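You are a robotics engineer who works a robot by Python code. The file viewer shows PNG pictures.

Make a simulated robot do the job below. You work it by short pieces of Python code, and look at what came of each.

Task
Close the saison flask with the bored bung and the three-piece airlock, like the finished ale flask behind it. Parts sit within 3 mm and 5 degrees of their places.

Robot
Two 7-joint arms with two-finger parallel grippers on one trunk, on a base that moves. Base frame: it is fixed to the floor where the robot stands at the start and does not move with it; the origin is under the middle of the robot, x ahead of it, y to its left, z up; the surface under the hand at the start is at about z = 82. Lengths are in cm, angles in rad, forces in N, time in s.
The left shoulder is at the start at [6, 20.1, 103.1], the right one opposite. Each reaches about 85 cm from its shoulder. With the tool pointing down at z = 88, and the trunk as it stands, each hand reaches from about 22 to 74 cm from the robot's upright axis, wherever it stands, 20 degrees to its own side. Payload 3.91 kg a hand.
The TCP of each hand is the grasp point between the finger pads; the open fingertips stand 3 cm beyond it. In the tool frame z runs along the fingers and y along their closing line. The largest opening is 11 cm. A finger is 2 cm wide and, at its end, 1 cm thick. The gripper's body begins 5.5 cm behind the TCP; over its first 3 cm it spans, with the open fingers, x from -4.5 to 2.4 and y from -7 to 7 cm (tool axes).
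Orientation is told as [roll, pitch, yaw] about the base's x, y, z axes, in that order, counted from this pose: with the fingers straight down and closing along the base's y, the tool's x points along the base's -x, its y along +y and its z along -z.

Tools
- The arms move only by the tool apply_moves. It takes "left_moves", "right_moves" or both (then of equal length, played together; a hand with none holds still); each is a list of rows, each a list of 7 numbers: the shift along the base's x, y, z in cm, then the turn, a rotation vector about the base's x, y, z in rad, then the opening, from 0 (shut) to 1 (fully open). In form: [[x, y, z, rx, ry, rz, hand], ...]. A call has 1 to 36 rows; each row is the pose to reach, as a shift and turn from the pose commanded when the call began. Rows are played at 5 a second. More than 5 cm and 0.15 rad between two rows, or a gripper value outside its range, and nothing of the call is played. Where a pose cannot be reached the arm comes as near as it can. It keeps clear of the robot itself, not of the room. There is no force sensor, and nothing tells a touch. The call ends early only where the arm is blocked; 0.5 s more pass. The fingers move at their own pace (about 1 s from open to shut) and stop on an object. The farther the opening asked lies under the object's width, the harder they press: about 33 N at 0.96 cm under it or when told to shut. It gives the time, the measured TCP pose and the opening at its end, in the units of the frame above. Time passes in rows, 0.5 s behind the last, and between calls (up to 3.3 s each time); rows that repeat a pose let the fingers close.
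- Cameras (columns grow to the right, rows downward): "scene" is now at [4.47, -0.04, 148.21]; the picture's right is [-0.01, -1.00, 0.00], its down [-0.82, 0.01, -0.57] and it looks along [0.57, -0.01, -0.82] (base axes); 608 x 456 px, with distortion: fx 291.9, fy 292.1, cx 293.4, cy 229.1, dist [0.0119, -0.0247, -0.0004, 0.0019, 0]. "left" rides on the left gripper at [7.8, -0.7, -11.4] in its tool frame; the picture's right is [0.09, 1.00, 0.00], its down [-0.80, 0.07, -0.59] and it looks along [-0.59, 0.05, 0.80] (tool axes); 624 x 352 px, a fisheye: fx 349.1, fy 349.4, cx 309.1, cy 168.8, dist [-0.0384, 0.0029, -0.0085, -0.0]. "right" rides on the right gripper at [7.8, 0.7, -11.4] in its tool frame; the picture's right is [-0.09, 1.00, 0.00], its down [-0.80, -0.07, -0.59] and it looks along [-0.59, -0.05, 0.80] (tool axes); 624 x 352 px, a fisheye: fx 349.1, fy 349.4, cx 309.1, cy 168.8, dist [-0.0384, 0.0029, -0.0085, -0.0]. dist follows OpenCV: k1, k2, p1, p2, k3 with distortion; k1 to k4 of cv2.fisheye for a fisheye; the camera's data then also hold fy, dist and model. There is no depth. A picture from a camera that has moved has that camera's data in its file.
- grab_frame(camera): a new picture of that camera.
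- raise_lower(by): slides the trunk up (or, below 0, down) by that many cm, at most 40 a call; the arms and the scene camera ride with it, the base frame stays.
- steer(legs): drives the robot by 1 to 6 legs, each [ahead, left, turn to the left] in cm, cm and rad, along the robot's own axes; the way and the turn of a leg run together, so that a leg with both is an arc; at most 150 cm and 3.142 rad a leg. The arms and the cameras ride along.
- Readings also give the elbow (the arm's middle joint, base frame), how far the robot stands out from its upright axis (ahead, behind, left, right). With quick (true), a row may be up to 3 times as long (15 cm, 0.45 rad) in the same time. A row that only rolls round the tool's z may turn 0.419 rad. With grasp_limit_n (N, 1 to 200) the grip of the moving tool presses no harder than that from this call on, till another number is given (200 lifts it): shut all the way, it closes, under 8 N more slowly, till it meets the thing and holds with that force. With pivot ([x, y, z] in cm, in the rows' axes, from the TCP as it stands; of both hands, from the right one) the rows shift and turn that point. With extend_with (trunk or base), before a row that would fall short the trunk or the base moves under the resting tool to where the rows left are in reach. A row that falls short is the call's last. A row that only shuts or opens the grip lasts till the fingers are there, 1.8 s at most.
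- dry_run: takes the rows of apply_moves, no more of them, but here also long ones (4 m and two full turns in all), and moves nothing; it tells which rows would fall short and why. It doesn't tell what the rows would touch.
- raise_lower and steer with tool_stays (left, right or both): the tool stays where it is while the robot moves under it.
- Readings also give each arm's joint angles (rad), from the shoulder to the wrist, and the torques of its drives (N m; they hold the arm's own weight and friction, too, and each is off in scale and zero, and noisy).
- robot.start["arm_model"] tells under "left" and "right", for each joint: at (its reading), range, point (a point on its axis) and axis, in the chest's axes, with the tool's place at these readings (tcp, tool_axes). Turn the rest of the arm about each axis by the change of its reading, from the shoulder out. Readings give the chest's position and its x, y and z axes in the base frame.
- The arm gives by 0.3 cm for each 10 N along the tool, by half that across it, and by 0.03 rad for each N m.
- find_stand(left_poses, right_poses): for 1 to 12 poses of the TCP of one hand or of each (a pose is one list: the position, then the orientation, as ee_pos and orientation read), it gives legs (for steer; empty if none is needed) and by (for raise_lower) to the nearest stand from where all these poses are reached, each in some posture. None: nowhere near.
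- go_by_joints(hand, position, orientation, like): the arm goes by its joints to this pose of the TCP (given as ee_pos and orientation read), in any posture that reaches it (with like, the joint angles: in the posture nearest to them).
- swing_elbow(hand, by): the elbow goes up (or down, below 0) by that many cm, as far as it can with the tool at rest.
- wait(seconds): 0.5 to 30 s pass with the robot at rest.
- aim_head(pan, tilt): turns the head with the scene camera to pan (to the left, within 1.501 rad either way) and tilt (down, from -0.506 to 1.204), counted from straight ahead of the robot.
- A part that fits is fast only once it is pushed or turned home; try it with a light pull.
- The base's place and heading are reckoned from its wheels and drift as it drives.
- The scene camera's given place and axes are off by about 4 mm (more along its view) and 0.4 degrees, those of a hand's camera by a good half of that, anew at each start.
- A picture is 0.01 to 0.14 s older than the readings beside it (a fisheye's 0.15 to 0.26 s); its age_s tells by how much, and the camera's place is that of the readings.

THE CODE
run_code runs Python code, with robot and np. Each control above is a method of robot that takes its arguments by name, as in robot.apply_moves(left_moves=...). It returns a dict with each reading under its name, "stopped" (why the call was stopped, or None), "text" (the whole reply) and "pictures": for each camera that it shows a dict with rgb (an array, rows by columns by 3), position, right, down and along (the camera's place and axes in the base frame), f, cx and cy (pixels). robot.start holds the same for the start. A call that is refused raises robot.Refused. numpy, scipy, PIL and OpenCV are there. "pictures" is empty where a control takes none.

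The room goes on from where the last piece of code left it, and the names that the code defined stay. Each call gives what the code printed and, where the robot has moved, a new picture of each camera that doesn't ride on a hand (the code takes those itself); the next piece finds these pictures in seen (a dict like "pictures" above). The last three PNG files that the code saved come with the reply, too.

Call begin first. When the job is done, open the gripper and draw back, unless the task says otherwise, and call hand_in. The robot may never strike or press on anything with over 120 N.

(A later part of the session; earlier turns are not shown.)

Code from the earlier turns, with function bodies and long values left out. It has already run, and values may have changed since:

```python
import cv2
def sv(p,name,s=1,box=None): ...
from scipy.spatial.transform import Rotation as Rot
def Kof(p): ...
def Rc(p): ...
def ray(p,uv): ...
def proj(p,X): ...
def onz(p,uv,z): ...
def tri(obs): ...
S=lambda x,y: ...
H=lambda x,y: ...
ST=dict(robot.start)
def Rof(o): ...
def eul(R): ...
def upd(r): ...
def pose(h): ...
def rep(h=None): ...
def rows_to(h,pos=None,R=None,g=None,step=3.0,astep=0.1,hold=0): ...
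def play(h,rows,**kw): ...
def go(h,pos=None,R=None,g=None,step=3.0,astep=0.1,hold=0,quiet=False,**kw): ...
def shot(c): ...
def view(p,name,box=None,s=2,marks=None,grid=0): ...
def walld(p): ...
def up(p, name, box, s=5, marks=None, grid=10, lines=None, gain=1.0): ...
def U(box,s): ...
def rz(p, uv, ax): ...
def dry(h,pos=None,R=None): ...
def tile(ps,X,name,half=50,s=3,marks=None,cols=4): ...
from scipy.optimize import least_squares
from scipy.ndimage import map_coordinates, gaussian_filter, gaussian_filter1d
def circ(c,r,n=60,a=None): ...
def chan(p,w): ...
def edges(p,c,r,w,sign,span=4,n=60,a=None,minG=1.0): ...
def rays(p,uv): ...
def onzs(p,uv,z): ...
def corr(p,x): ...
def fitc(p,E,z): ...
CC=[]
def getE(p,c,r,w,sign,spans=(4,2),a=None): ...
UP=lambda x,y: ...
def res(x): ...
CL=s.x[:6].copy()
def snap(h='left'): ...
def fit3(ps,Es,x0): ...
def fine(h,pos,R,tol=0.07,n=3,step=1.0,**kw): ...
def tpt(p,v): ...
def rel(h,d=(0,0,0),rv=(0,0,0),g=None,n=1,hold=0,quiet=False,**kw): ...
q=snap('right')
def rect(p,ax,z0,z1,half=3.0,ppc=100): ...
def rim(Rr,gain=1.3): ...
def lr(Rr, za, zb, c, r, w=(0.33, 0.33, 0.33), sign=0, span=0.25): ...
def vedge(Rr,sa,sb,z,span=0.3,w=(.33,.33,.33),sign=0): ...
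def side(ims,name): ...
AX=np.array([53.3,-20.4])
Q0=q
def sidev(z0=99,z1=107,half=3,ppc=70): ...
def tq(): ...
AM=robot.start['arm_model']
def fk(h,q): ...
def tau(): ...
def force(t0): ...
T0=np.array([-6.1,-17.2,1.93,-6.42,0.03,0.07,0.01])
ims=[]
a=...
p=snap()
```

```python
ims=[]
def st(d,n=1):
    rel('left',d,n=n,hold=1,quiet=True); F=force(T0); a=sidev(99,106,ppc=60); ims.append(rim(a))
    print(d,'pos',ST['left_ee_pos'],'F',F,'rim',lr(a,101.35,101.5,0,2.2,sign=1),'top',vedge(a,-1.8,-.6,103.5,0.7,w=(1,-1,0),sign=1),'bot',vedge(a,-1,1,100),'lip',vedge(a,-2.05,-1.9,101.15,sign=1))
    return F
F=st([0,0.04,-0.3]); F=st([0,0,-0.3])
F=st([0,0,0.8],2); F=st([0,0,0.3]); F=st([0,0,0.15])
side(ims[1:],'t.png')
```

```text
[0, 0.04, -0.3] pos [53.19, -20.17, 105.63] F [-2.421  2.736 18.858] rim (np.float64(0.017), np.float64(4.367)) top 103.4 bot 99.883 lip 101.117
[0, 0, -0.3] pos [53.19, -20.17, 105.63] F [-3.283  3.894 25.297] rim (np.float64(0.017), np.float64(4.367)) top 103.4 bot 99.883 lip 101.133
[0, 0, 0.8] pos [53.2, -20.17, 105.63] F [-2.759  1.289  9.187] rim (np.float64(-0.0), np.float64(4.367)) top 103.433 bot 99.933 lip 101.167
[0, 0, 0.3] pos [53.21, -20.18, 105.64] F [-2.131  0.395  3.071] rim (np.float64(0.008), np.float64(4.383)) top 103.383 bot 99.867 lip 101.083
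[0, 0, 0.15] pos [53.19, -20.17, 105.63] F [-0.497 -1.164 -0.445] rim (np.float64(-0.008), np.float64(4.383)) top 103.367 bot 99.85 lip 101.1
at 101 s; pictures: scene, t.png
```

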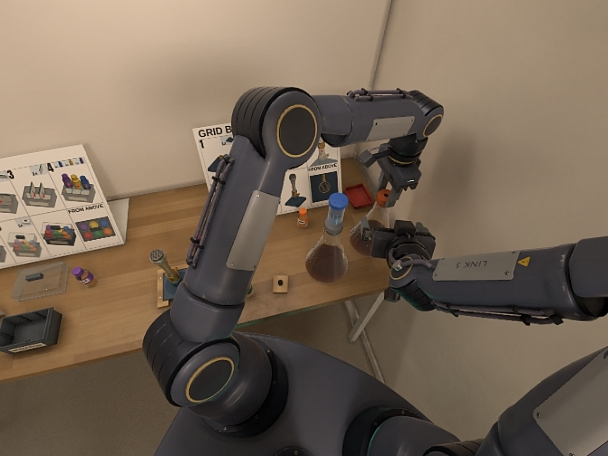

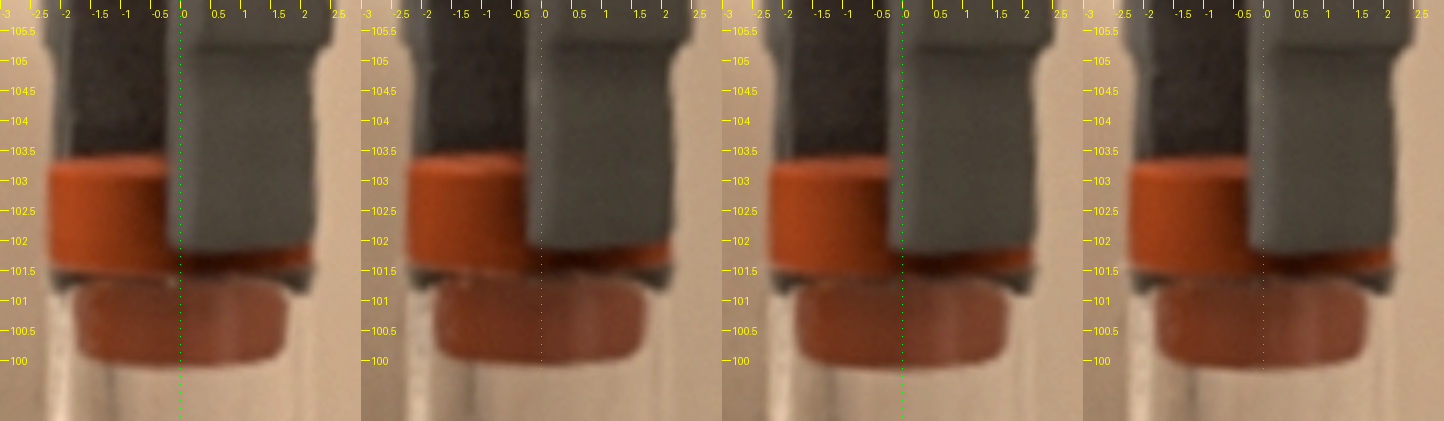

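```python
ims=[]
F=st([0,0,0.12]); F=st([0,0,0.12]); F=st([0,0,0.1])
side(ims,'t.png')
```

```text
[0, 0, 0.12] pos [53.2, -20.16, 105.63] F [ 0.095 -1.353 -5.375] rim (np.float64(-0.008), np.float64(4.383)) top 103.4 bot 99.867 lip 101.117
[0, 0, 0.12] pos [53.36, -20.06, 105.53] F [ 0.065 -0.085 -7.945] rim (np.float64(-0.042), np.float64(4.417)) top 103.4 bot 99.867 lip 101.133
[0, 0, 0.1] pos [53.28, -20.19, 105.77] F [-0.018  0.44  -7.32 ] rim (np.float64(-0.083), np.float64(4.333)) top 103.45 bot 99.95 lip 101.233
at 102 s; pictures: scene, t.png
```

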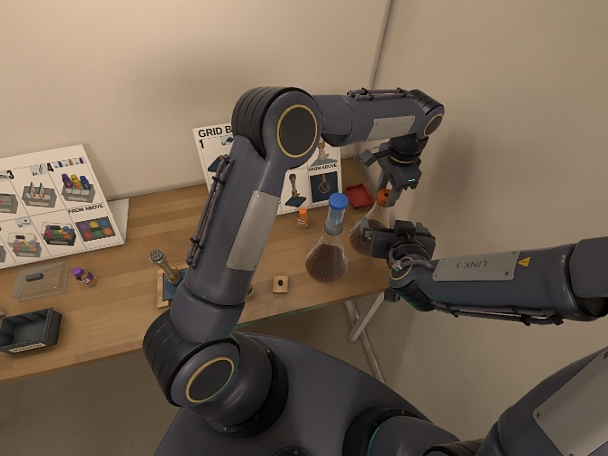

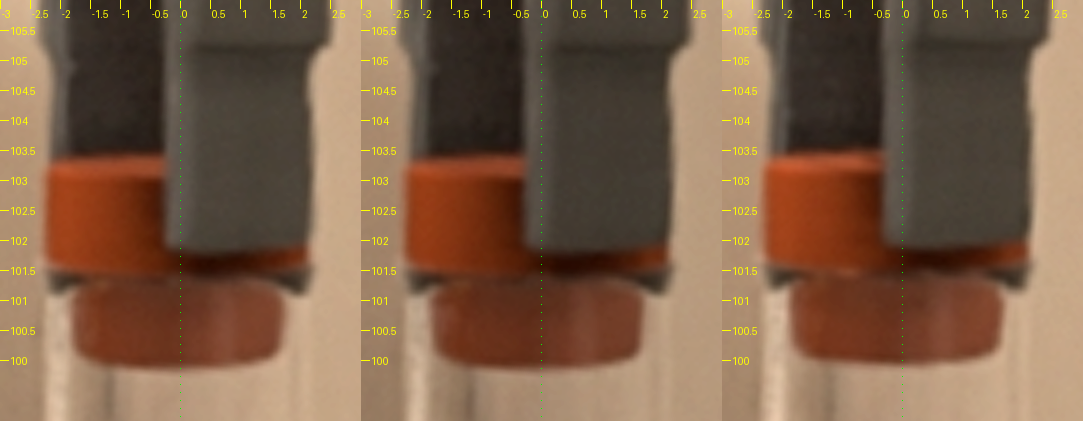

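```python
ims=[]
F=st([0,0,-0.25]); F=st([0,0,-0.2])
rel('left',g=0.6,hold=3)
a=sidev(99,106,ppc=60); ims.append(rim(a))
rel('left',[0,0,3],n=3,hold=1)
a=sidev(99,106,ppc=60); ims.append(rim(a))
print('rim',lr(a,101.35,101.5,0,2.2,sign=1),'head',lr(a,102,103,0,2.15,sign=1),'top',vedge(a,-1.8,-.6,103.5,0.7,w=(1,-1,0),sign=1),'bot',vedge(a,-1,1,100),'lip',vedge(a,-2.05,-1.9,101.15,sign=1))
side(ims,'t.png')
BT=[snap()]
rel('left',[0,0,5],n=3,hold=1); BT.append(snap())
r=go('left',[53.3,-17,118],[0,0,-1.33],step=2,hold=1); BT.append(snap())
r=go('left',[53.3,-12,119],[0,0,-1.33],step=2,hold=1); BT.append(snap())
Es=[]
for p in BT:
    E,x,sd=getE(p,[53.35,-20.35,103.7],2.12,[1,-.5,0],-1,(4,2)); print(x,sd,len(E)); Es.append(E)
print(fit3(BT,Es,[53.35,-20.35,103.7,2.12]))
tile(BT,[53.35,-20.35,103.7],'l.png',55,3,marks=Es)
```

```text
[0, 0, -0.25] pos [53.35, -20.05, 105.49] F [-0.256  0.42  -6.03 ] rim (np.float64(-0.008), np.float64(4.317)) top 103.5 bot 100.0 lip 101.25
[0, 0, -0.2] pos [53.39, -20.08, 105.5] F [-2.104  2.203  0.686] rim (np.float64(-0.042), np.float64(4.383)) top 103.417 bot 99.9 lip 101.15
left t 104.8 pos [53.35, -20.15, 105.39] ori [0.0, -0.001, -1.33] w 6.59 q [-0.363, 0.958, 0.098, 1.084, -0.419, 1.278, -0.318] elbow [37.36, 5.3, 134.99] stopped None
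left t 105.8 pos [53.3, -20.2, 108.41] ori [0.0, -0.001, -1.33] w 6.59 q [-0.379, 0.929, 0.103, 1.042, -0.41, 1.349, -0.326] elbow [36.6, 5.45, 135.95] stopped None
rim (np.float64(-0.1), np.float64(4.367)) head (np.float64(-0.125), np.float64(4.417)) top 103.383 bot 99.883 lip 101.183
left t 107.0 pos [53.39, -20.15, 113.47] ori [-0.001, 0.002, -1.33] w 6.59 q [-0.407, 0.899, 0.108, 0.937, -0.398, 1.485, -0.349] elbow [36.19, 5.79, 136.67] stopped None
left t 108.3 pos [53.33, -16.72, 118.18] ori [-0.001, 0.002, -1.33] w 6.59 q [-0.394, 0.789, 0.11, 0.962, -0.389, 1.562, -0.384] elbow [34.65, 8.58, 138.66] stopped None
left t 109.4 pos [53.28, -12.14, 118.76] ori [-0.002, -0.006, -1.33] w 6.59 q [-0.335, 0.663, 0.11, 1.114, -0.382, 1.518, -0.424] elbow [33.51, 12.77, 140.96] stopped None
[ 53.227 -20.308   2.121] 0.03172808713731025 57
[ 53.252 -20.278   2.127] 0.02873062753011303 55
[ 53.255 -20.241   2.107] 0.03931573183648303 55
[ 53.216 -20.259   2.095] 0.037700798325512146 56
    (array([ 53.23 , -20.317,   2.123]), 0.03176623563787804)
    (array([ 53.255, -20.285,   2.129]), 0.02875725622057196)
    (array([ 53.257, -20.249,   2.109]), 0.03934572177269931)
    (array([ 53.218, -20.271,   2.097]), 0.03772914702319279)
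[ 53.244 -20.279 103.68    2.115]
at 109 s; pictures: scene, t.png, l.png
```

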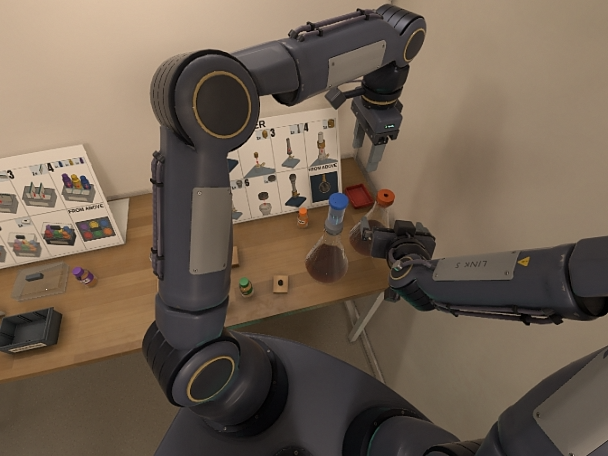

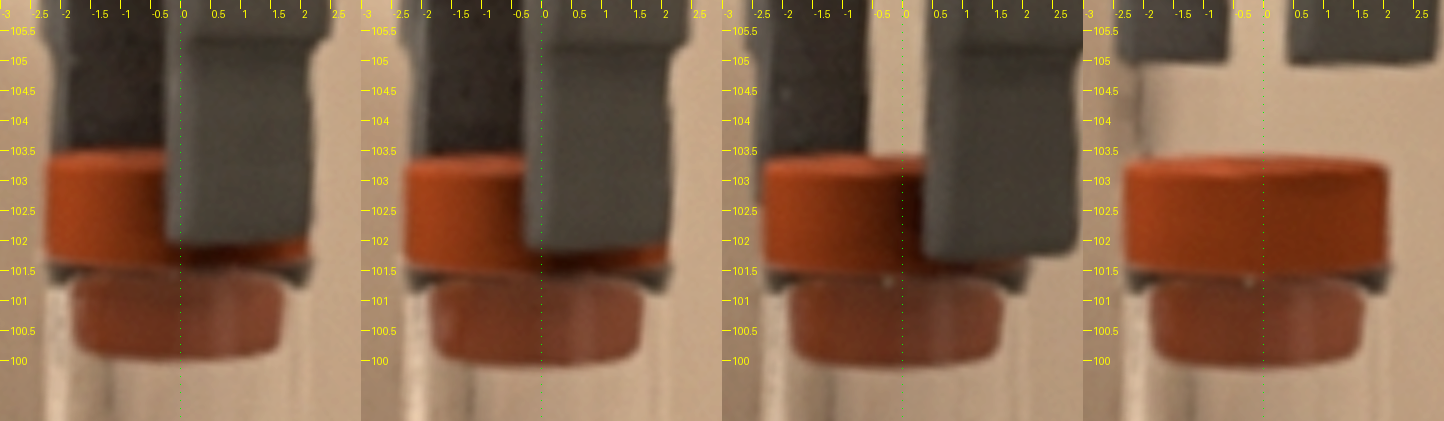

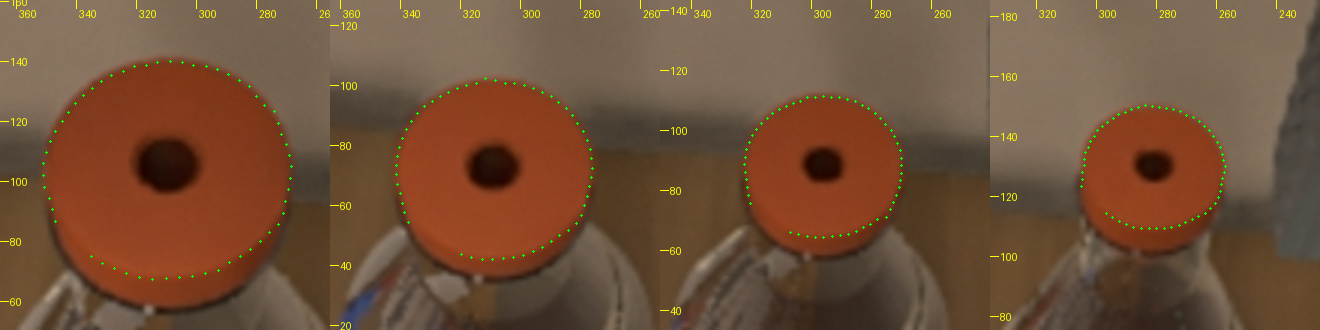

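```python
BUNG=np.array([53.24,-20.28,103.68])
r=go('left',[53.5,4,119],[0,0,-1.1],quiet=True)
r=go('left',[48,20,108],[0,0,-0.3],quiet=True)
CD=[]
for pos,o in [([47.3,22.2,100],[0,0,0]),([47.3,22.2,100],[0,0,0.8]),([47.3,22.2,104],[0,0,0]),([47.3,22.2,104],[0,0,-0.6]),([43,20,101],[0,-0.3,0.3])]:
    r=go('left',pos,o,hold=2,g=0.7); CD.append(snap())
tile(CD+[corr(CC[1],CL)],[47.3,22.2,90.5],'t.png',60,3.6,cols=3)
```

```text
left t 114.8 pos [47.33, 22.14, 100.21] ori [0.005, -0.003, 0.004] w 7.68 q [0.159, 0.227, -0.325, 2.072, -0.374, 0.723, 0.23] elbow [26.69, 26.45, 144.03] stopped None
left t 116.9 pos [47.35, 21.98, 99.67] ori [-0.002, 0.006, 0.8] w 7.68 q [0.054, 0.25, -0.457, 2.07, -0.302, 0.703, 0.955] elbow [27.18, 25.31, 144.1] stopped None
left t 119.2 pos [47.27, 22.44, 104.07] ori [-0.004, -0.005, -0.002] w 7.68 q [0.103, 0.126, -0.34, 2.033, -0.36, 0.864, 0.208] elbow [23.66, 27.35, 144.9] stopped None
left t 121.0 pos [47.29, 22.13, 104.1] ori [-0.001, 0.0, -0.601] w 7.68 q [0.147, 0.133, -0.283, 2.032, -0.374, 0.869, -0.37] elbow [23.95, 27.46, 144.68] stopped None
left t 123.5 pos [43.09, 19.98, 100.88] ori [0.005, -0.303, 0.298] w 7.68 q [-0.016, 0.044, -0.312, 2.41, -1.031, 0.511, 1.272] elbow [20.65, 28.39, 145.46] stopped None
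at 124 s; pictures: scene, t.png
```

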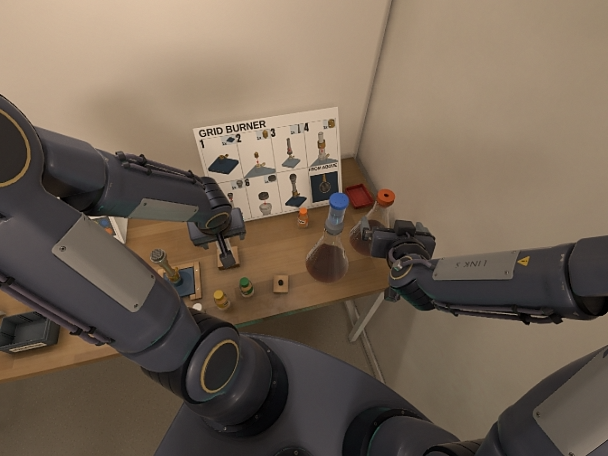

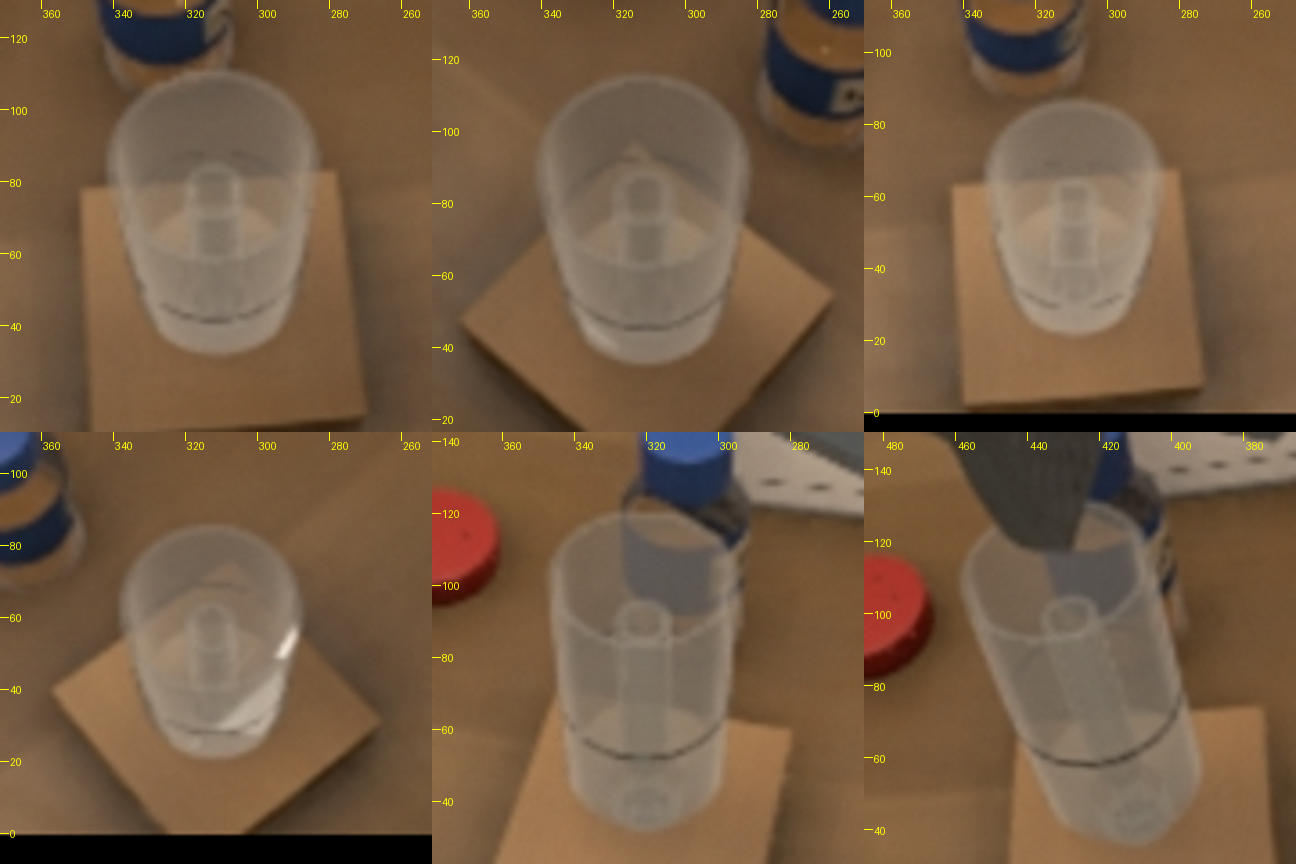

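```python
def facing(p,c): return np.arctan2(p['position'][1]-c[1],p['position'][0]-c[0])
def fitr(p,E,z,r):
    X=onzs(p,E,z)[:,:2]; c0=fitc(p,E,z)[0][:2]
    s=least_squares(lambda x:np.linalg.norm(X-x,axis=1)-r,c0,loss='soft_l1',f_scale=0.03); return s.x
def tpx(i,p,x,y):
    u=proj(p,[47.3,22.2,90.5])[0]; b2=int(u[0]+60); b3=int(u[1]+60)
    return (b2-(x-432*(i%3))/3.6-.5,b3-(y-432*(i//3))/3.6-.5)
PS=CD+[corr(CC[1],CL)]
c0,e=tri([(PS[i],tpx(i,PS[i],*xy)) for i,xy in enumerate([(213,166),(643,172),(1073,172),(211,609),(645,577),(1057,569)])]); print(c0,e)
ct,e=tri([(PS[i],tpx(i,PS[i],*xy)) for i,xy in enumerate([(214,191),(643,197),(1074,204),(212,627),(643,619),(1069,617)])]); print('tube top',ct,e)
Es=[]
for p in CD:
    an=facing(p,c0)+np.pi+np.linspace(-1.7,1.7,40)
    E,x,sd=getE(p,c0,1.75,[-.5,0,1],-1,(3,2),a=an); print(x,sd,len(E)); Es.append(E)
TOP=fit3(CD,Es,[*c0,1.75]); print(TOP)
Eb=[]
for p in CD:
    an=facing(p,c0)+np.linspace(-1.2,1.2,30)
    E=edges(p,[TOP[0],TOP[1],TOP[2]-6.25],1.75,[-.5,0,1],-1,3,a=an); Eb.append(E)
print(fit3(CD,Eb,[TOP[0],TOP[1],TOP[2]-6.25,1.75]))
tile(CD,[47.3,22.2,90.5],'t.png',60,3.6,cols=3,marks=[np.r_[a,b] for a,b in zip(Es,Eb)])
```

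```text
[47.401 22.204 92.411] [0.04, 0.13, 0.16, 0.06, 0.02, 0.04]
tube top [47.327 22.201 91.262] [0.1, 0.06, 0.11, 0.1, 0.01, 0.05]
[47.474 22.18   1.754] 0.009903205816932445 40
[47.302 22.239  1.743] 0.006476462091345512 40
[47.352 22.278  1.735] 0.007891652772686965 40
[47.47  22.141  1.752] 0.013041999157780069 40
[47.412 22.224  1.779] 0.02770023385347349 40
    (array([47.434, 22.175,  1.745]), 0.009853435118465884)
    (array([47.277, 22.206,  1.735]), 0.006443380487173394)
    (array([47.318, 22.275,  1.728]), 0.007858944426236357)
    (array([47.441, 22.156,  1.745]), 0.01298779635191781)
    (array([47.33 , 22.188,  1.769]), 0.02754210007042893)
[47.34  22.193 92.507  1.766]
    (array([47.373, 22.144,  1.619]), 0.017152076787350916)
    (array([47.239, 22.097,  1.594]), 0.015727768410604717)
    (array([47.143, 22.241,  1.566]), 0.014646058302384026)
    (array([47.267, 22.227,  1.525]), 0.01691991124540355)
    (array([47.459, 22.24 ,  1.753]), 0.02252143786870458)
[47.314 22.157 86.043  1.622]
at 124 s; pictures: t.png
```

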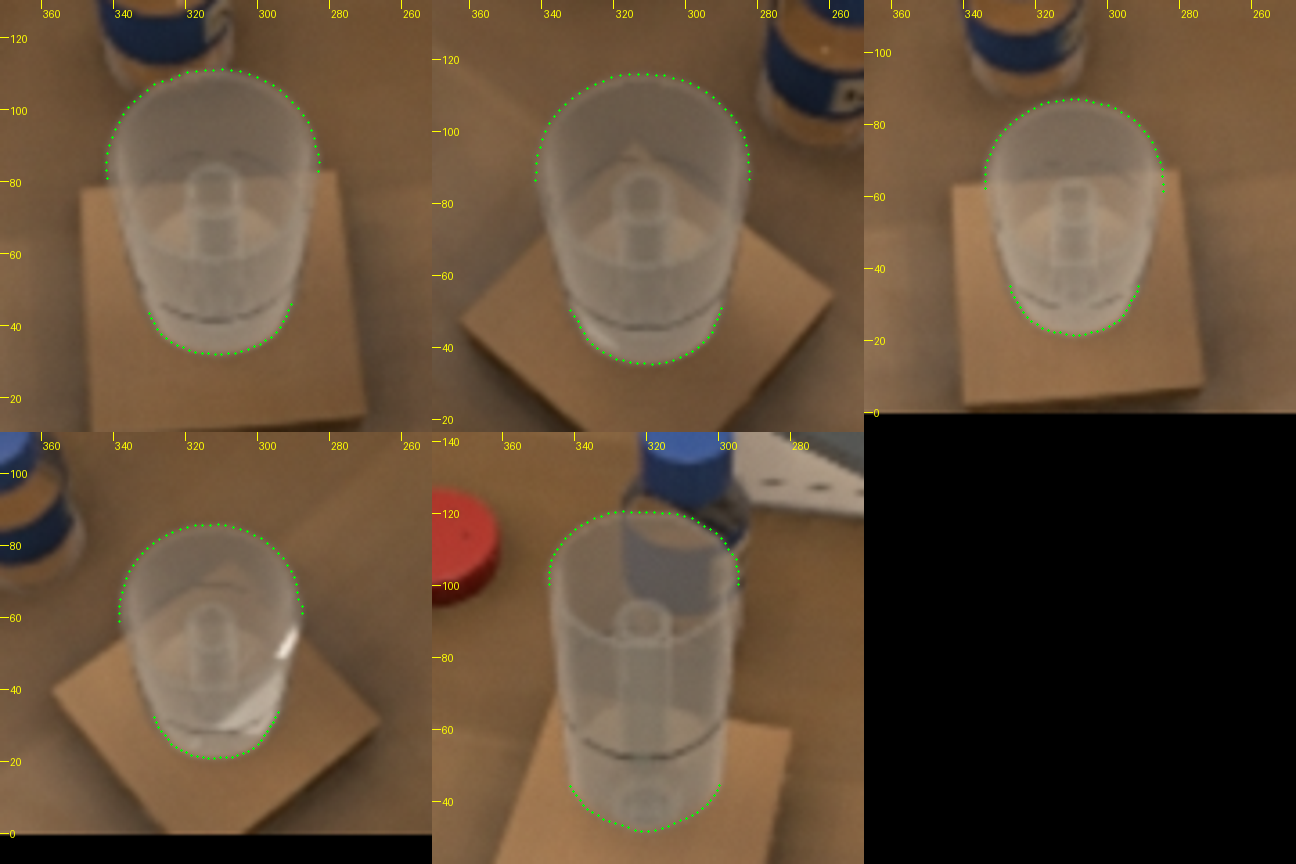

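```python
r=go('left',[47.34,22.19,101],[0,0,-0.3],g=0.55,quiet=True)
fine('left',[47.34,22.19,96.3],[0,0,-0.3],tol=0.12)
def cuptop(p,c,a0=1.7):
    an=facing(p,c)+np.pi+np.linspace(-a0,a0,40)
    E,x,sd=getE(p,c,1.75,[-.5,0,1],-1,(3,2),a=an); xy=fitr(p,E,c[2],1.75)
    return E,xy,x[2],sd
p=snap(); E,xy,rr,sd=cuptop(p,TOP[:3]); off=np.r_[xy,TOP[2]]-p['tcp']; print(xy,rr,sd,off)
up(p,'l0.png',(220,20,400,215),4,marks=E)
if np.abs(off[:2]).max()<0.35:
    rel('left',[off[0]*.7,off[1]*.7,92.3-p['tcp'][2]],n=4,hold=1)
    p=snap(); up(p,'l.png',(220,20,400,215),4)
```

```text
left t 127.2 pos [47.33, 22.2, 96.27] ori [-0.004, -0.001, -0.303] w 6.07 q [0.262, 0.321, -0.269, 2.093, -0.391, 0.597, -0.075] elbow [29.79, 26.58, 142.65] stopped None
[47.093 22.277] 1.7243032922049917 0.010871601350957969 [-0.237  0.077 -3.763]
left t 128.4 pos [47.04, 22.36, 92.41] ori [-0.004, -0.001, -0.303] w 6.07 q [0.295, 0.435, -0.284, 2.107, -0.403, 0.461, -0.07] elbow [33.11, 25.63, 140.97] stopped None
at 128 s; pictures: scene, l0.png, l.png
```

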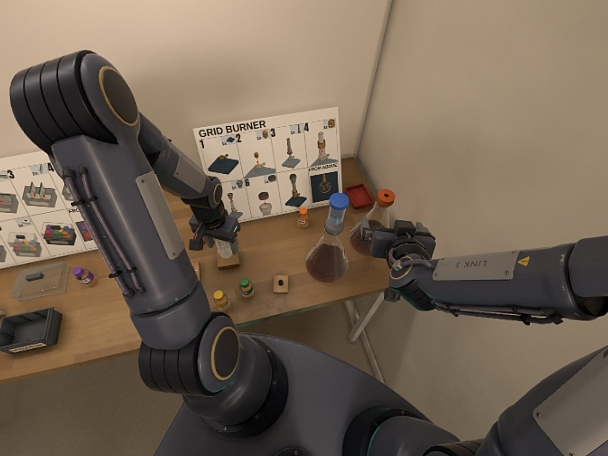

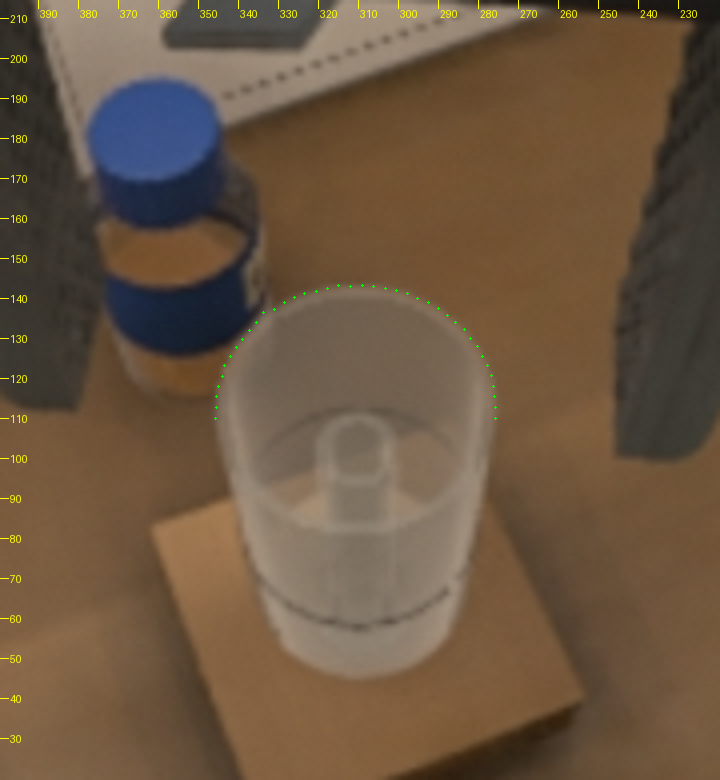

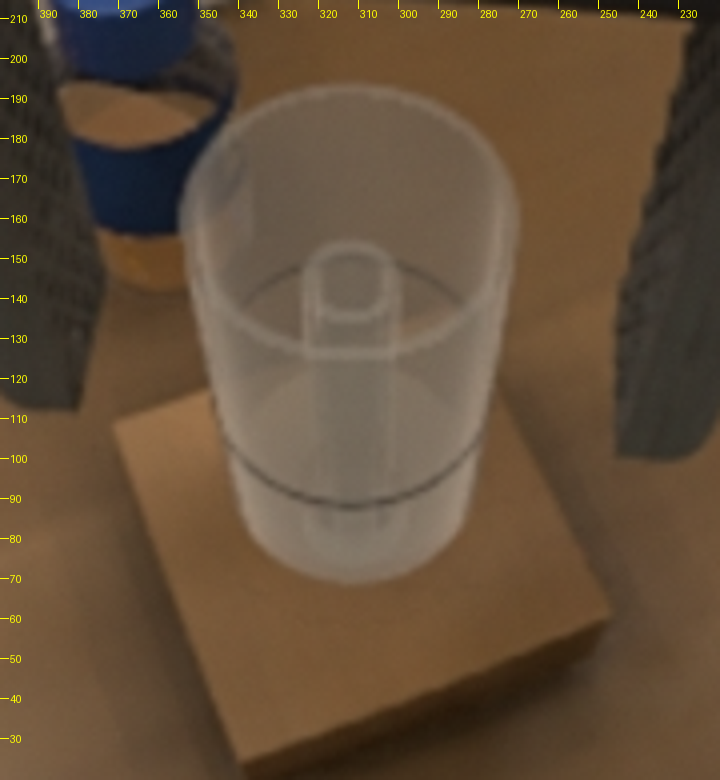

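```python
rel('left',g=0.36,hold=1,quiet=True)
rel('left',g=0.0,hold=3,grasp_limit_n=28)
p=snap(); E,xy,rr,sd=cuptop(p,[47.2,22.25,92.5],1.2); print(xy,rr,sd,p['Rt'].T@(np.r_[xy,92.5]-p['tcp']))
up(p,'l0.png',(220,20,400,215),4,marks=E)
rel('left',[0,0,4],n=8,hold=1)
p=snap(); up(p,'l.png',(220,0,400,215),4,marks=E)
```

```text
left t 131.0 pos [46.97, 22.21, 92.41] ori [-0.005, 0.001, -0.304] w 3.5 q [0.297, 0.435, -0.281, 2.103, -0.4, 0.468, -0.072] elbow [33.15, 25.91, 140.73] stopped None
[47.309 22.156] 1.7461443821070826 0.006991584141378433 [-0.34   0.049 -0.091]
left t 132.9 pos [47.14, 22.36, 96.42] ori [-0.005, 0.0, -0.304] w 3.42 q [0.265, 0.318, -0.271, 2.096, -0.389, 0.599, -0.082] elbow [29.66, 26.37, 142.77] stopped None
at 133 s; pictures: scene, l0.png, l.png
```

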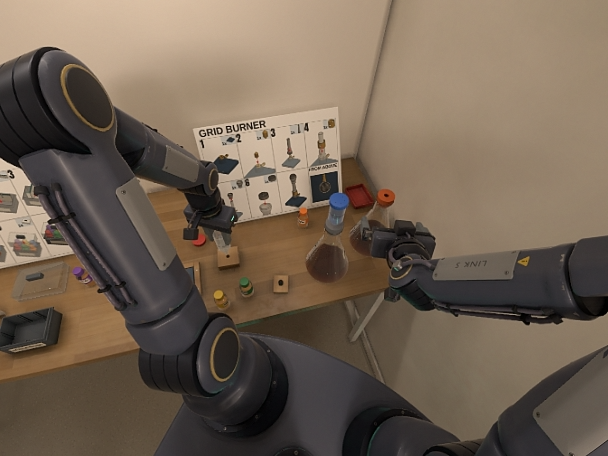

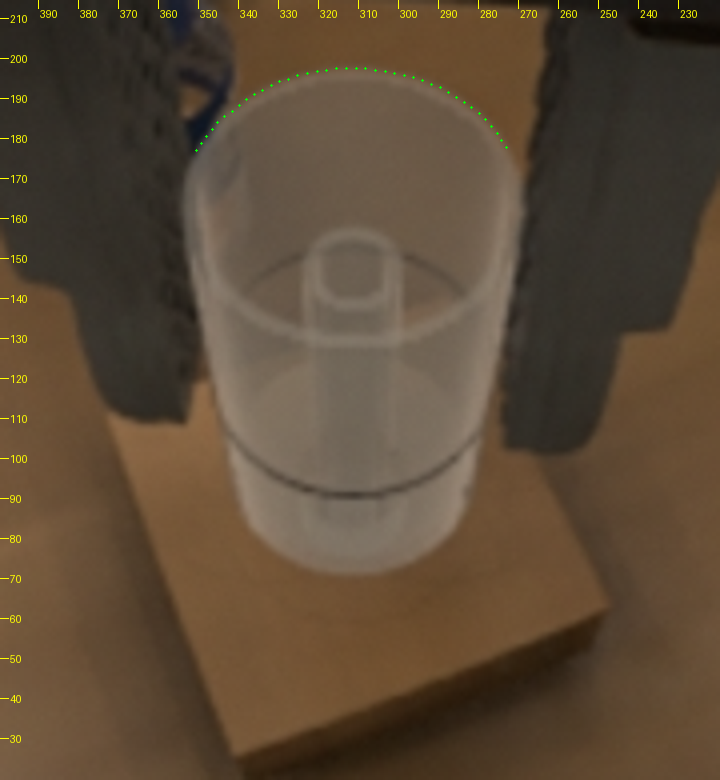

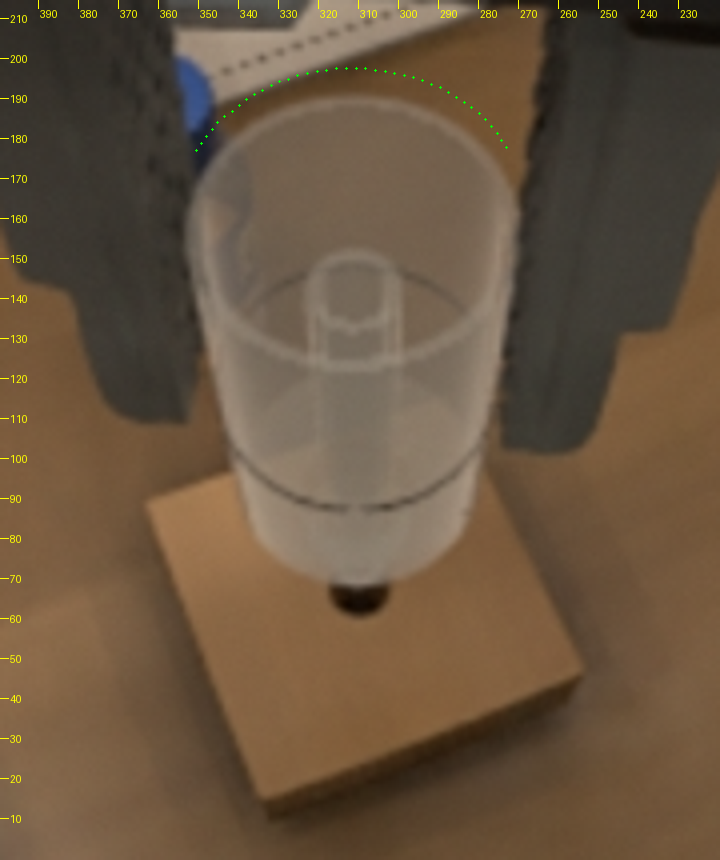

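```python
PB=p
r=go('left',[48,21,106],[0,0,-0.3],quiet=True)
r=go('left',[54,10,121],[0,0,-1.33],quiet=True)
r=go('left',[54.5,-8,121],[0,0,-1.33],quiet=True)
r=go('left',[53.24,-20.2,119.5],[0,0,-1.33],step=2,quiet=True)
r=go('left',[53.24,-20.2,116],[0,0,-1.33],step=1,hold=2)
p=snap(); up(p,'l.png',(220,0,400,215),4)
a=sidev(101,111.5,ppc=90); rim(a).save('t.png'); tq()
```

```text
left t 142.5 pos [53.1, -20.27, 115.93] ori [-0.002, 0.001, -1.326] w 3.42 q [-0.428, 0.894, 0.101, 0.874, -0.384, 1.553, -0.358] elbow [35.33, 5.35, 137.06] stopped None
   tq [-5.95, -16.81, 1.67, -6.18, 0.03, -0.02, 0.05] elbow [35.33, 5.35, 137.06] chest [1.18, 2.48, 113.48]
at 143 s; pictures: scene, l.png, t.png
```

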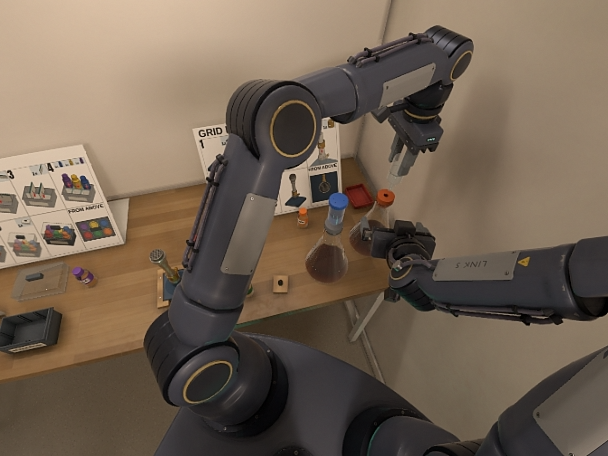

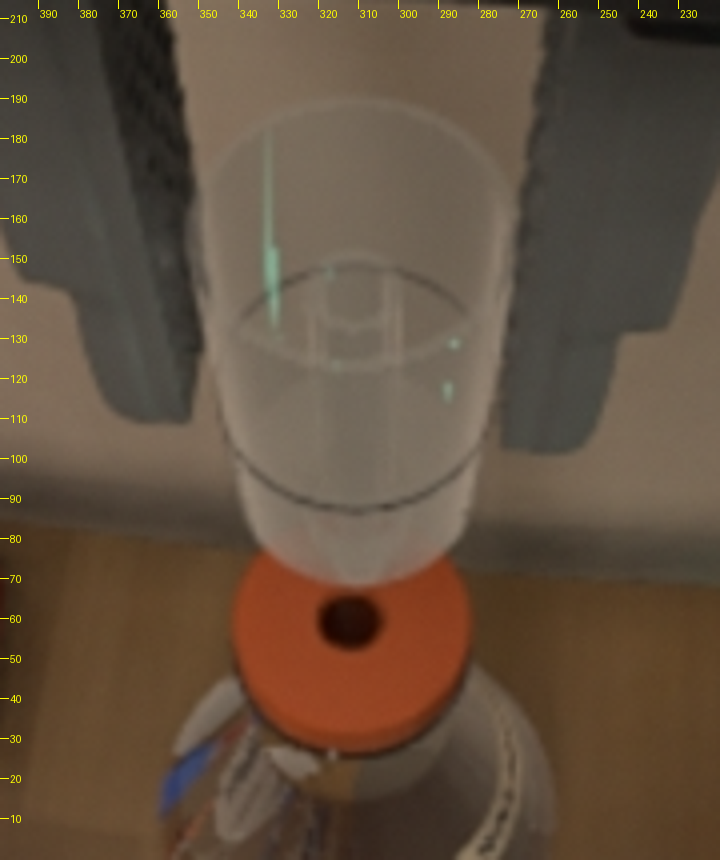

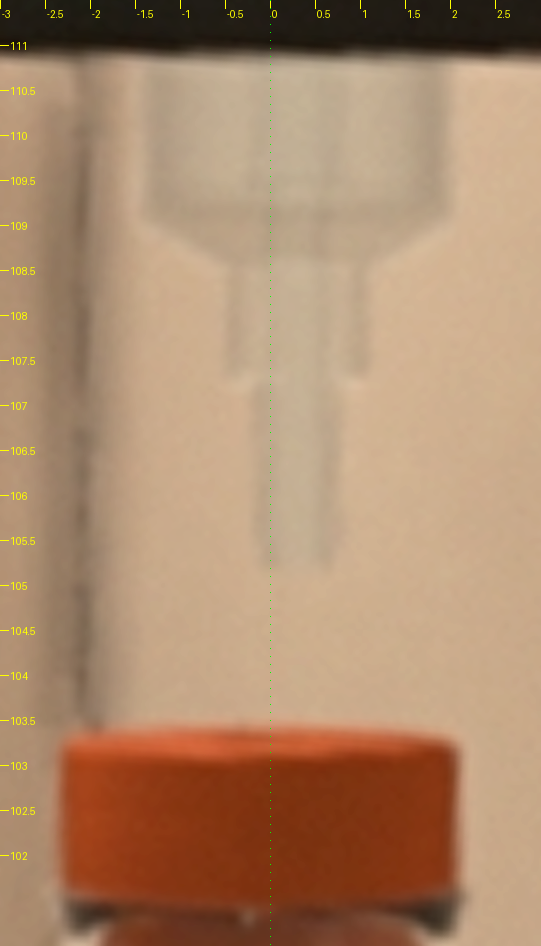

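```python
def ridge(p,c,r,span=3,a=None,n=60):
    I=chan(p,[.33,.33,.33]); aa=np.linspace(0,2*np.pi,n,endpoint=False) if a is None else np.asarray(a)
    u=proj(p,circ(c,r,a=aa)); tg=proj(p,circ(c,r,a=aa+.01))-u; N=np.c_[tg[:,1],-tg[:,0]]; N/=np.linalg.norm(N,axis=1)[:,None]
    t=np.arange(-span,span+.01,.1); out=[]
    for q_,nn in zip(u,N):
        pts=q_+t[:,None]*nn; v=map_coordinates(I,[pts[:,1],pts[:,0]],order=3,prefilter=False); g=gaussian_filter1d(v,6,order=2,mode='nearest'); i=np.argmax(g)
        if 2<i<len(t)-3: out.append(pts[i])
    return np.array(out)
def ring(p,c,r,a):
    c=np.array(c,float)
    for sp in (5,2.5):
        E=ridge(p,c,r,sp,a)
        f=lambda x:np.linalg.norm(onzs(p,E,x[2])[:,:2]-x[:2],axis=1)-r
        s=least_squares(f,c,loss='soft_l1',f_scale=0.02); c=s.x
    return E,c,np.std(s.fun)
def meas_body(show=None,z0=101,z1=111):
    p=snap(); c=tpt(p,[-0.45,0,3.75]); fa=facing(p,c)
    E,cr,sd=ring(p,c,1.76,fa+np.r_[np.linspace(-1.1,1.1,30),np.pi+np.linspace(-.8,.8,20)])
    Eb,x,sdb=getE(p,BUNG,2.12,[1,-1,0],-1,(5,2),a=fa+np.r_[np.linspace(1.1,1.9,15),-np.linspace(1.1,1.9,15)])
    Et=edges(p,[*x[:2],BUNG[2]],2.12,[1,0,0],-1,2.5,a=fa+np.linspace(-.7,.7,15)); Eb=np.r_[Eb,Et]
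    xb=fitr(p,Eb,BUNG[2],2.12)
    tr=p['Rt'].T@(cr-p['tcp']); tb=p['Rt'].T@(np.r_[xb,BUNG[2]]-p['tcp'])
    print('ring(tool)',tr,round(sd,3),'bung(tool)',tb,'world ring',cr,'bung',xb)
    if show: up(p,show,(240,20,380,200),5,marks=np.r_[E,Eb])
    return cr,xb,p
cr,xb,p=meas_body('l.png')
W=(1,0,-.5)
for za,zb,r_ in [(109.5,110.7,1.75),(107.5,108.4,.8),(105.6,107,.5)]: print(lr(a,za,zb,.3,r_,w=(1,0,0),sign=1))
print('bung',lr(a,102,103,0,2.15,sign=1),'tip',vedge(a,0.05,.55,105.2,w=(1,0,0)),'collar',vedge(a,-.45,-.25,107.3,w=(1,0,0)),vedge(a,.85,1.05,107.3,w=(1,0,0)))
```

```text
ring(tool) [-0.564  0.03   3.991] 0.013 bung(tool) [-0.104  0.115 12.25 ] world ring [ 53.257 -20.808 111.938] bung [ 53.21  -20.337]
(np.float64(0.306), np.float64(3.367))
(np.float64(0.3), np.float64(1.6))
(np.float64(0.294), np.float64(0.989))
bung (np.float64(-0.128), np.float64(4.411)) tip 105.222 collar 107.322 107.3
at 143 s; pictures: l.png
```

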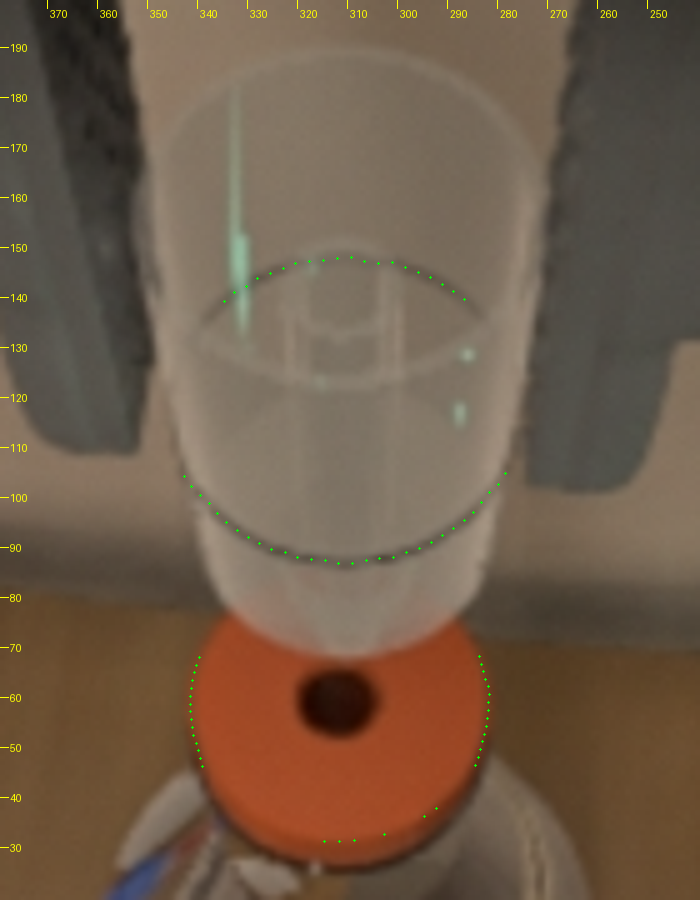

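```python
T1=[tau()]
rel('left',[-0.025,0.44,-0.6],n=2,hold=1); T1.append(tau())
rel('left',[0,0,-0.8],n=2,hold=2); T1.append(tau())
cr,xb,p=meas_body('l.png')
a=sidev(101,111,ppc=90); rim(a).save('t.png')
def side_body(a,dz,c=-.12):
    print('cup',lr(a,109.5-dz,110.7-dz,c,1.75,w=(1,0,0),sign=1),'collar',lr(a,107.5-dz,108.4-dz,c,.8,w=(1,0,0),sign=1),'stem',lr(a,max(105.6-dz,103.55),107-dz,c,.5,w=(1,0,0),sign=1) if dz<3.2 else None,'bung',lr(a,102,103,-.1,2.15,sign=1),'cone',vedge(a,c-1.3,c-1.15,108.8-dz,.35,w=(1,0,0),sign=1),'btop',vedge(a,-1.8,-1,103.4,0.4,w=(1,-1,0),sign=1))
side_body(a,1.4); print(T1)
```

```text
left t 143.2 pos [53.14, -19.87, 115.5] ori [-0.002, 0.001, -1.328] w 3.42 q [-0.421, 0.883, 0.099, 0.908, -0.384, 1.529, -0.356] elbow [35.25, 5.9, 137.44] stopped None
left t 144.1 pos [53.28, -19.92, 114.82] ori [-0.002, -0.001, -1.326] w 3.42 q [-0.417, 0.885, 0.099, 0.923, -0.386, 1.51, -0.353] elbow [35.47, 5.74, 137.19] stopped None
ring(tool) [-0.51  -0.06   4.174] 0.014 bung(tool) [-0.336 -0.065 11.14 ] world ring [ 53.338 -20.435 110.647] bung [ 53.28  -20.278]
cup (np.float64(-0.006), np.float64(3.344)) collar (np.float64(-0.033), np.float64(1.6)) stem (np.float64(-0.033), np.float64(0.978)) bung (np.float64(-0.128), np.float64(4.411)) cone 107.478 btop 103.389
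[array([ -5.95, -16.81,   1.67,  -6.18,   0.03,  -0.02,   0.05]), array([ -5.47, -17.37,   1.74,  -6.38,   0.04,  -0.02,   0.01]), array([ -5.77, -17.46,   1.8 ,  -6.13,   0.04,   0.04,   0.01])]
at 144 s; pictures: scene, l.png, t.png
```

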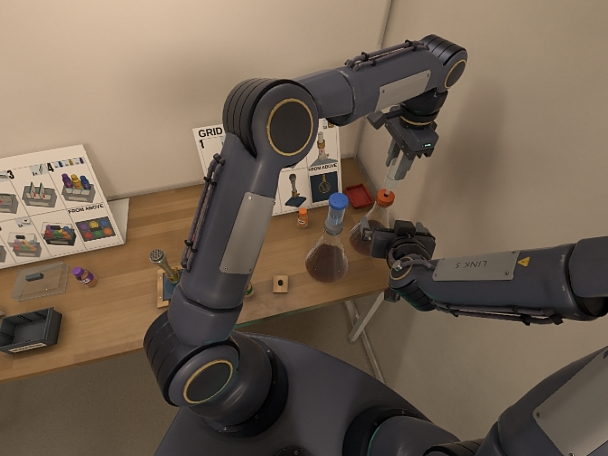

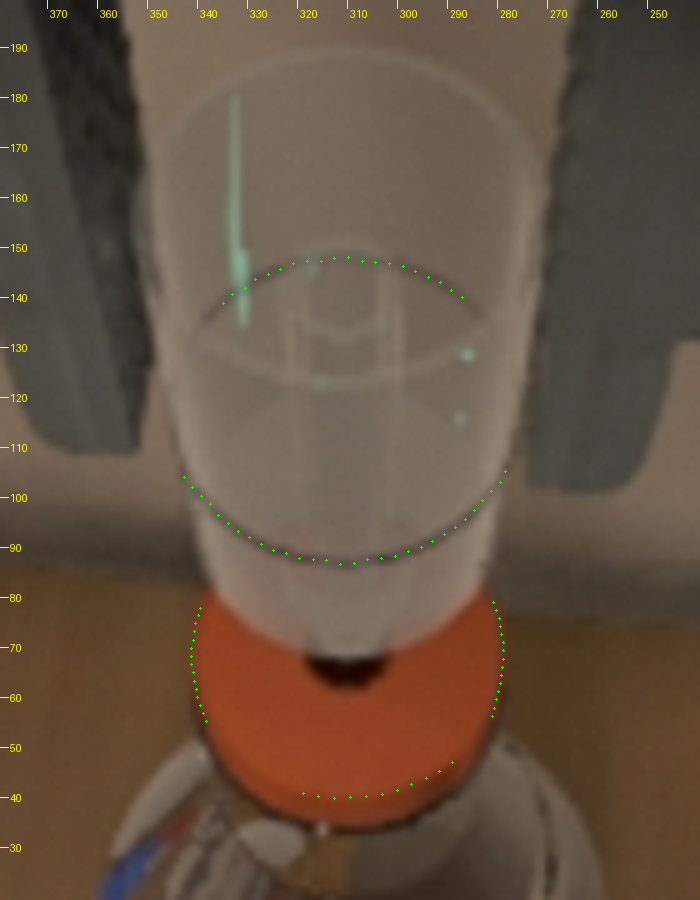

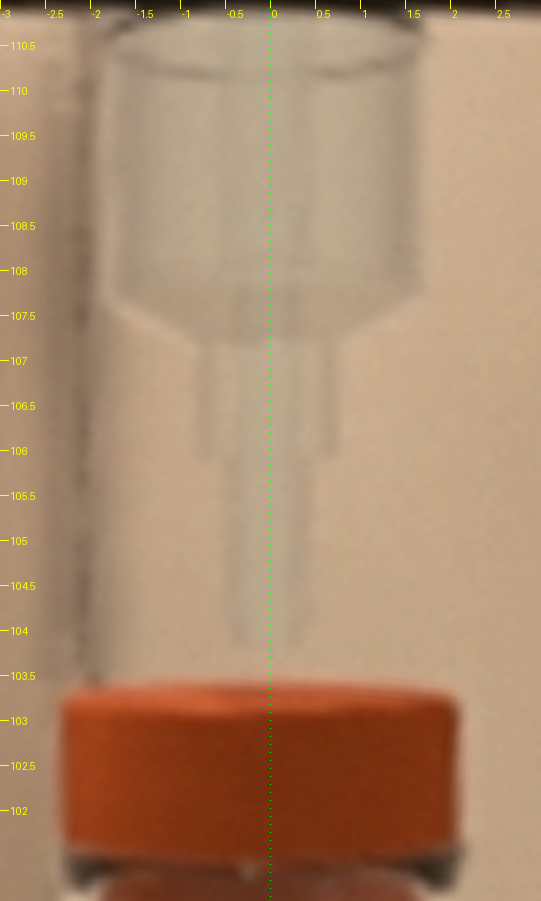

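```python
T0=np.mean(T1,0); ims=[]; DZ=1.4
def st(d,n=1,ppc=50):
    global DZ
    rel('left',d,n=n,hold=1,quiet=True); DZ-=d[2]; F=force(T0); a=sidev(101,111,ppc=ppc*2); ims.append(rim(rect_small(a)))
    print(d,'pos',ST['left_ee_pos'],'F',F); side_body(a,min(DZ,4.05))
    return F
def rect_small(a): return dict(im=cv2.resize(a['im'],None,fx=.6,fy=.6,interpolation=cv2.INTER_AREA),s=a['s'],z=a['z'],ppc=a['ppc']*.6)
for d in ([-0.024,0.095,-0.3],[0,0,-0.35],[0,0,-0.3],[0,0,-0.4]):
    F=st(d)
    if F[2]>5 or np.hypot(*F[:2])>3: break
side(ims,'t.png')
```

```text
[-0.024, 0.095, -0.3] pos [53.11, -19.9, 114.35] F [-0.231  0.035  0.051]
cup (np.float64(-0.03), np.float64(3.34)) collar (np.float64(-0.04), np.float64(1.62)) stem (np.float64(-0.05), np.float64(0.96)) bung (np.float64(-0.125), np.float64(4.41)) cone 107.45 btop 103.39
[0, 0, -0.35] pos [53.13, -19.88, 113.88] F [-0.21   0.162  0.769]
cup (np.float64(-0.045), np.float64(3.35)) collar (np.float64(-0.06), np.float64(1.62)) stem (np.float64(-0.065), np.float64(0.95)) bung (np.float64(-0.12), np.float64(4.4)) cone 107.1 btop 103.39
[0, 0, -0.3] pos [53.18, -19.86, 113.84] F [-0.047 -0.12   0.834]
cup (np.float64(-0.08), np.float64(3.34)) collar (np.float64(-0.1), np.float64(1.62)) stem (np.float64(-0.1), np.float64(0.96)) bung (np.float64(-0.125), np.float64(4.41)) cone 106.72 btop 103.39
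[0, 0, -0.4] pos [53.19, -19.86, 113.38] F [ 0.643 -0.528  0.313]
cup (np.float64(-0.095), np.float64(3.35)) collar (np.float64(-0.115), np.float64(1.59)) stem (np.float64(-0.12), np.float64(0.96)) bung (np.float64(-0.125), np.float64(4.41)) cone 106.4 btop 103.39
at 146 s; pictures: scene, t.png
```

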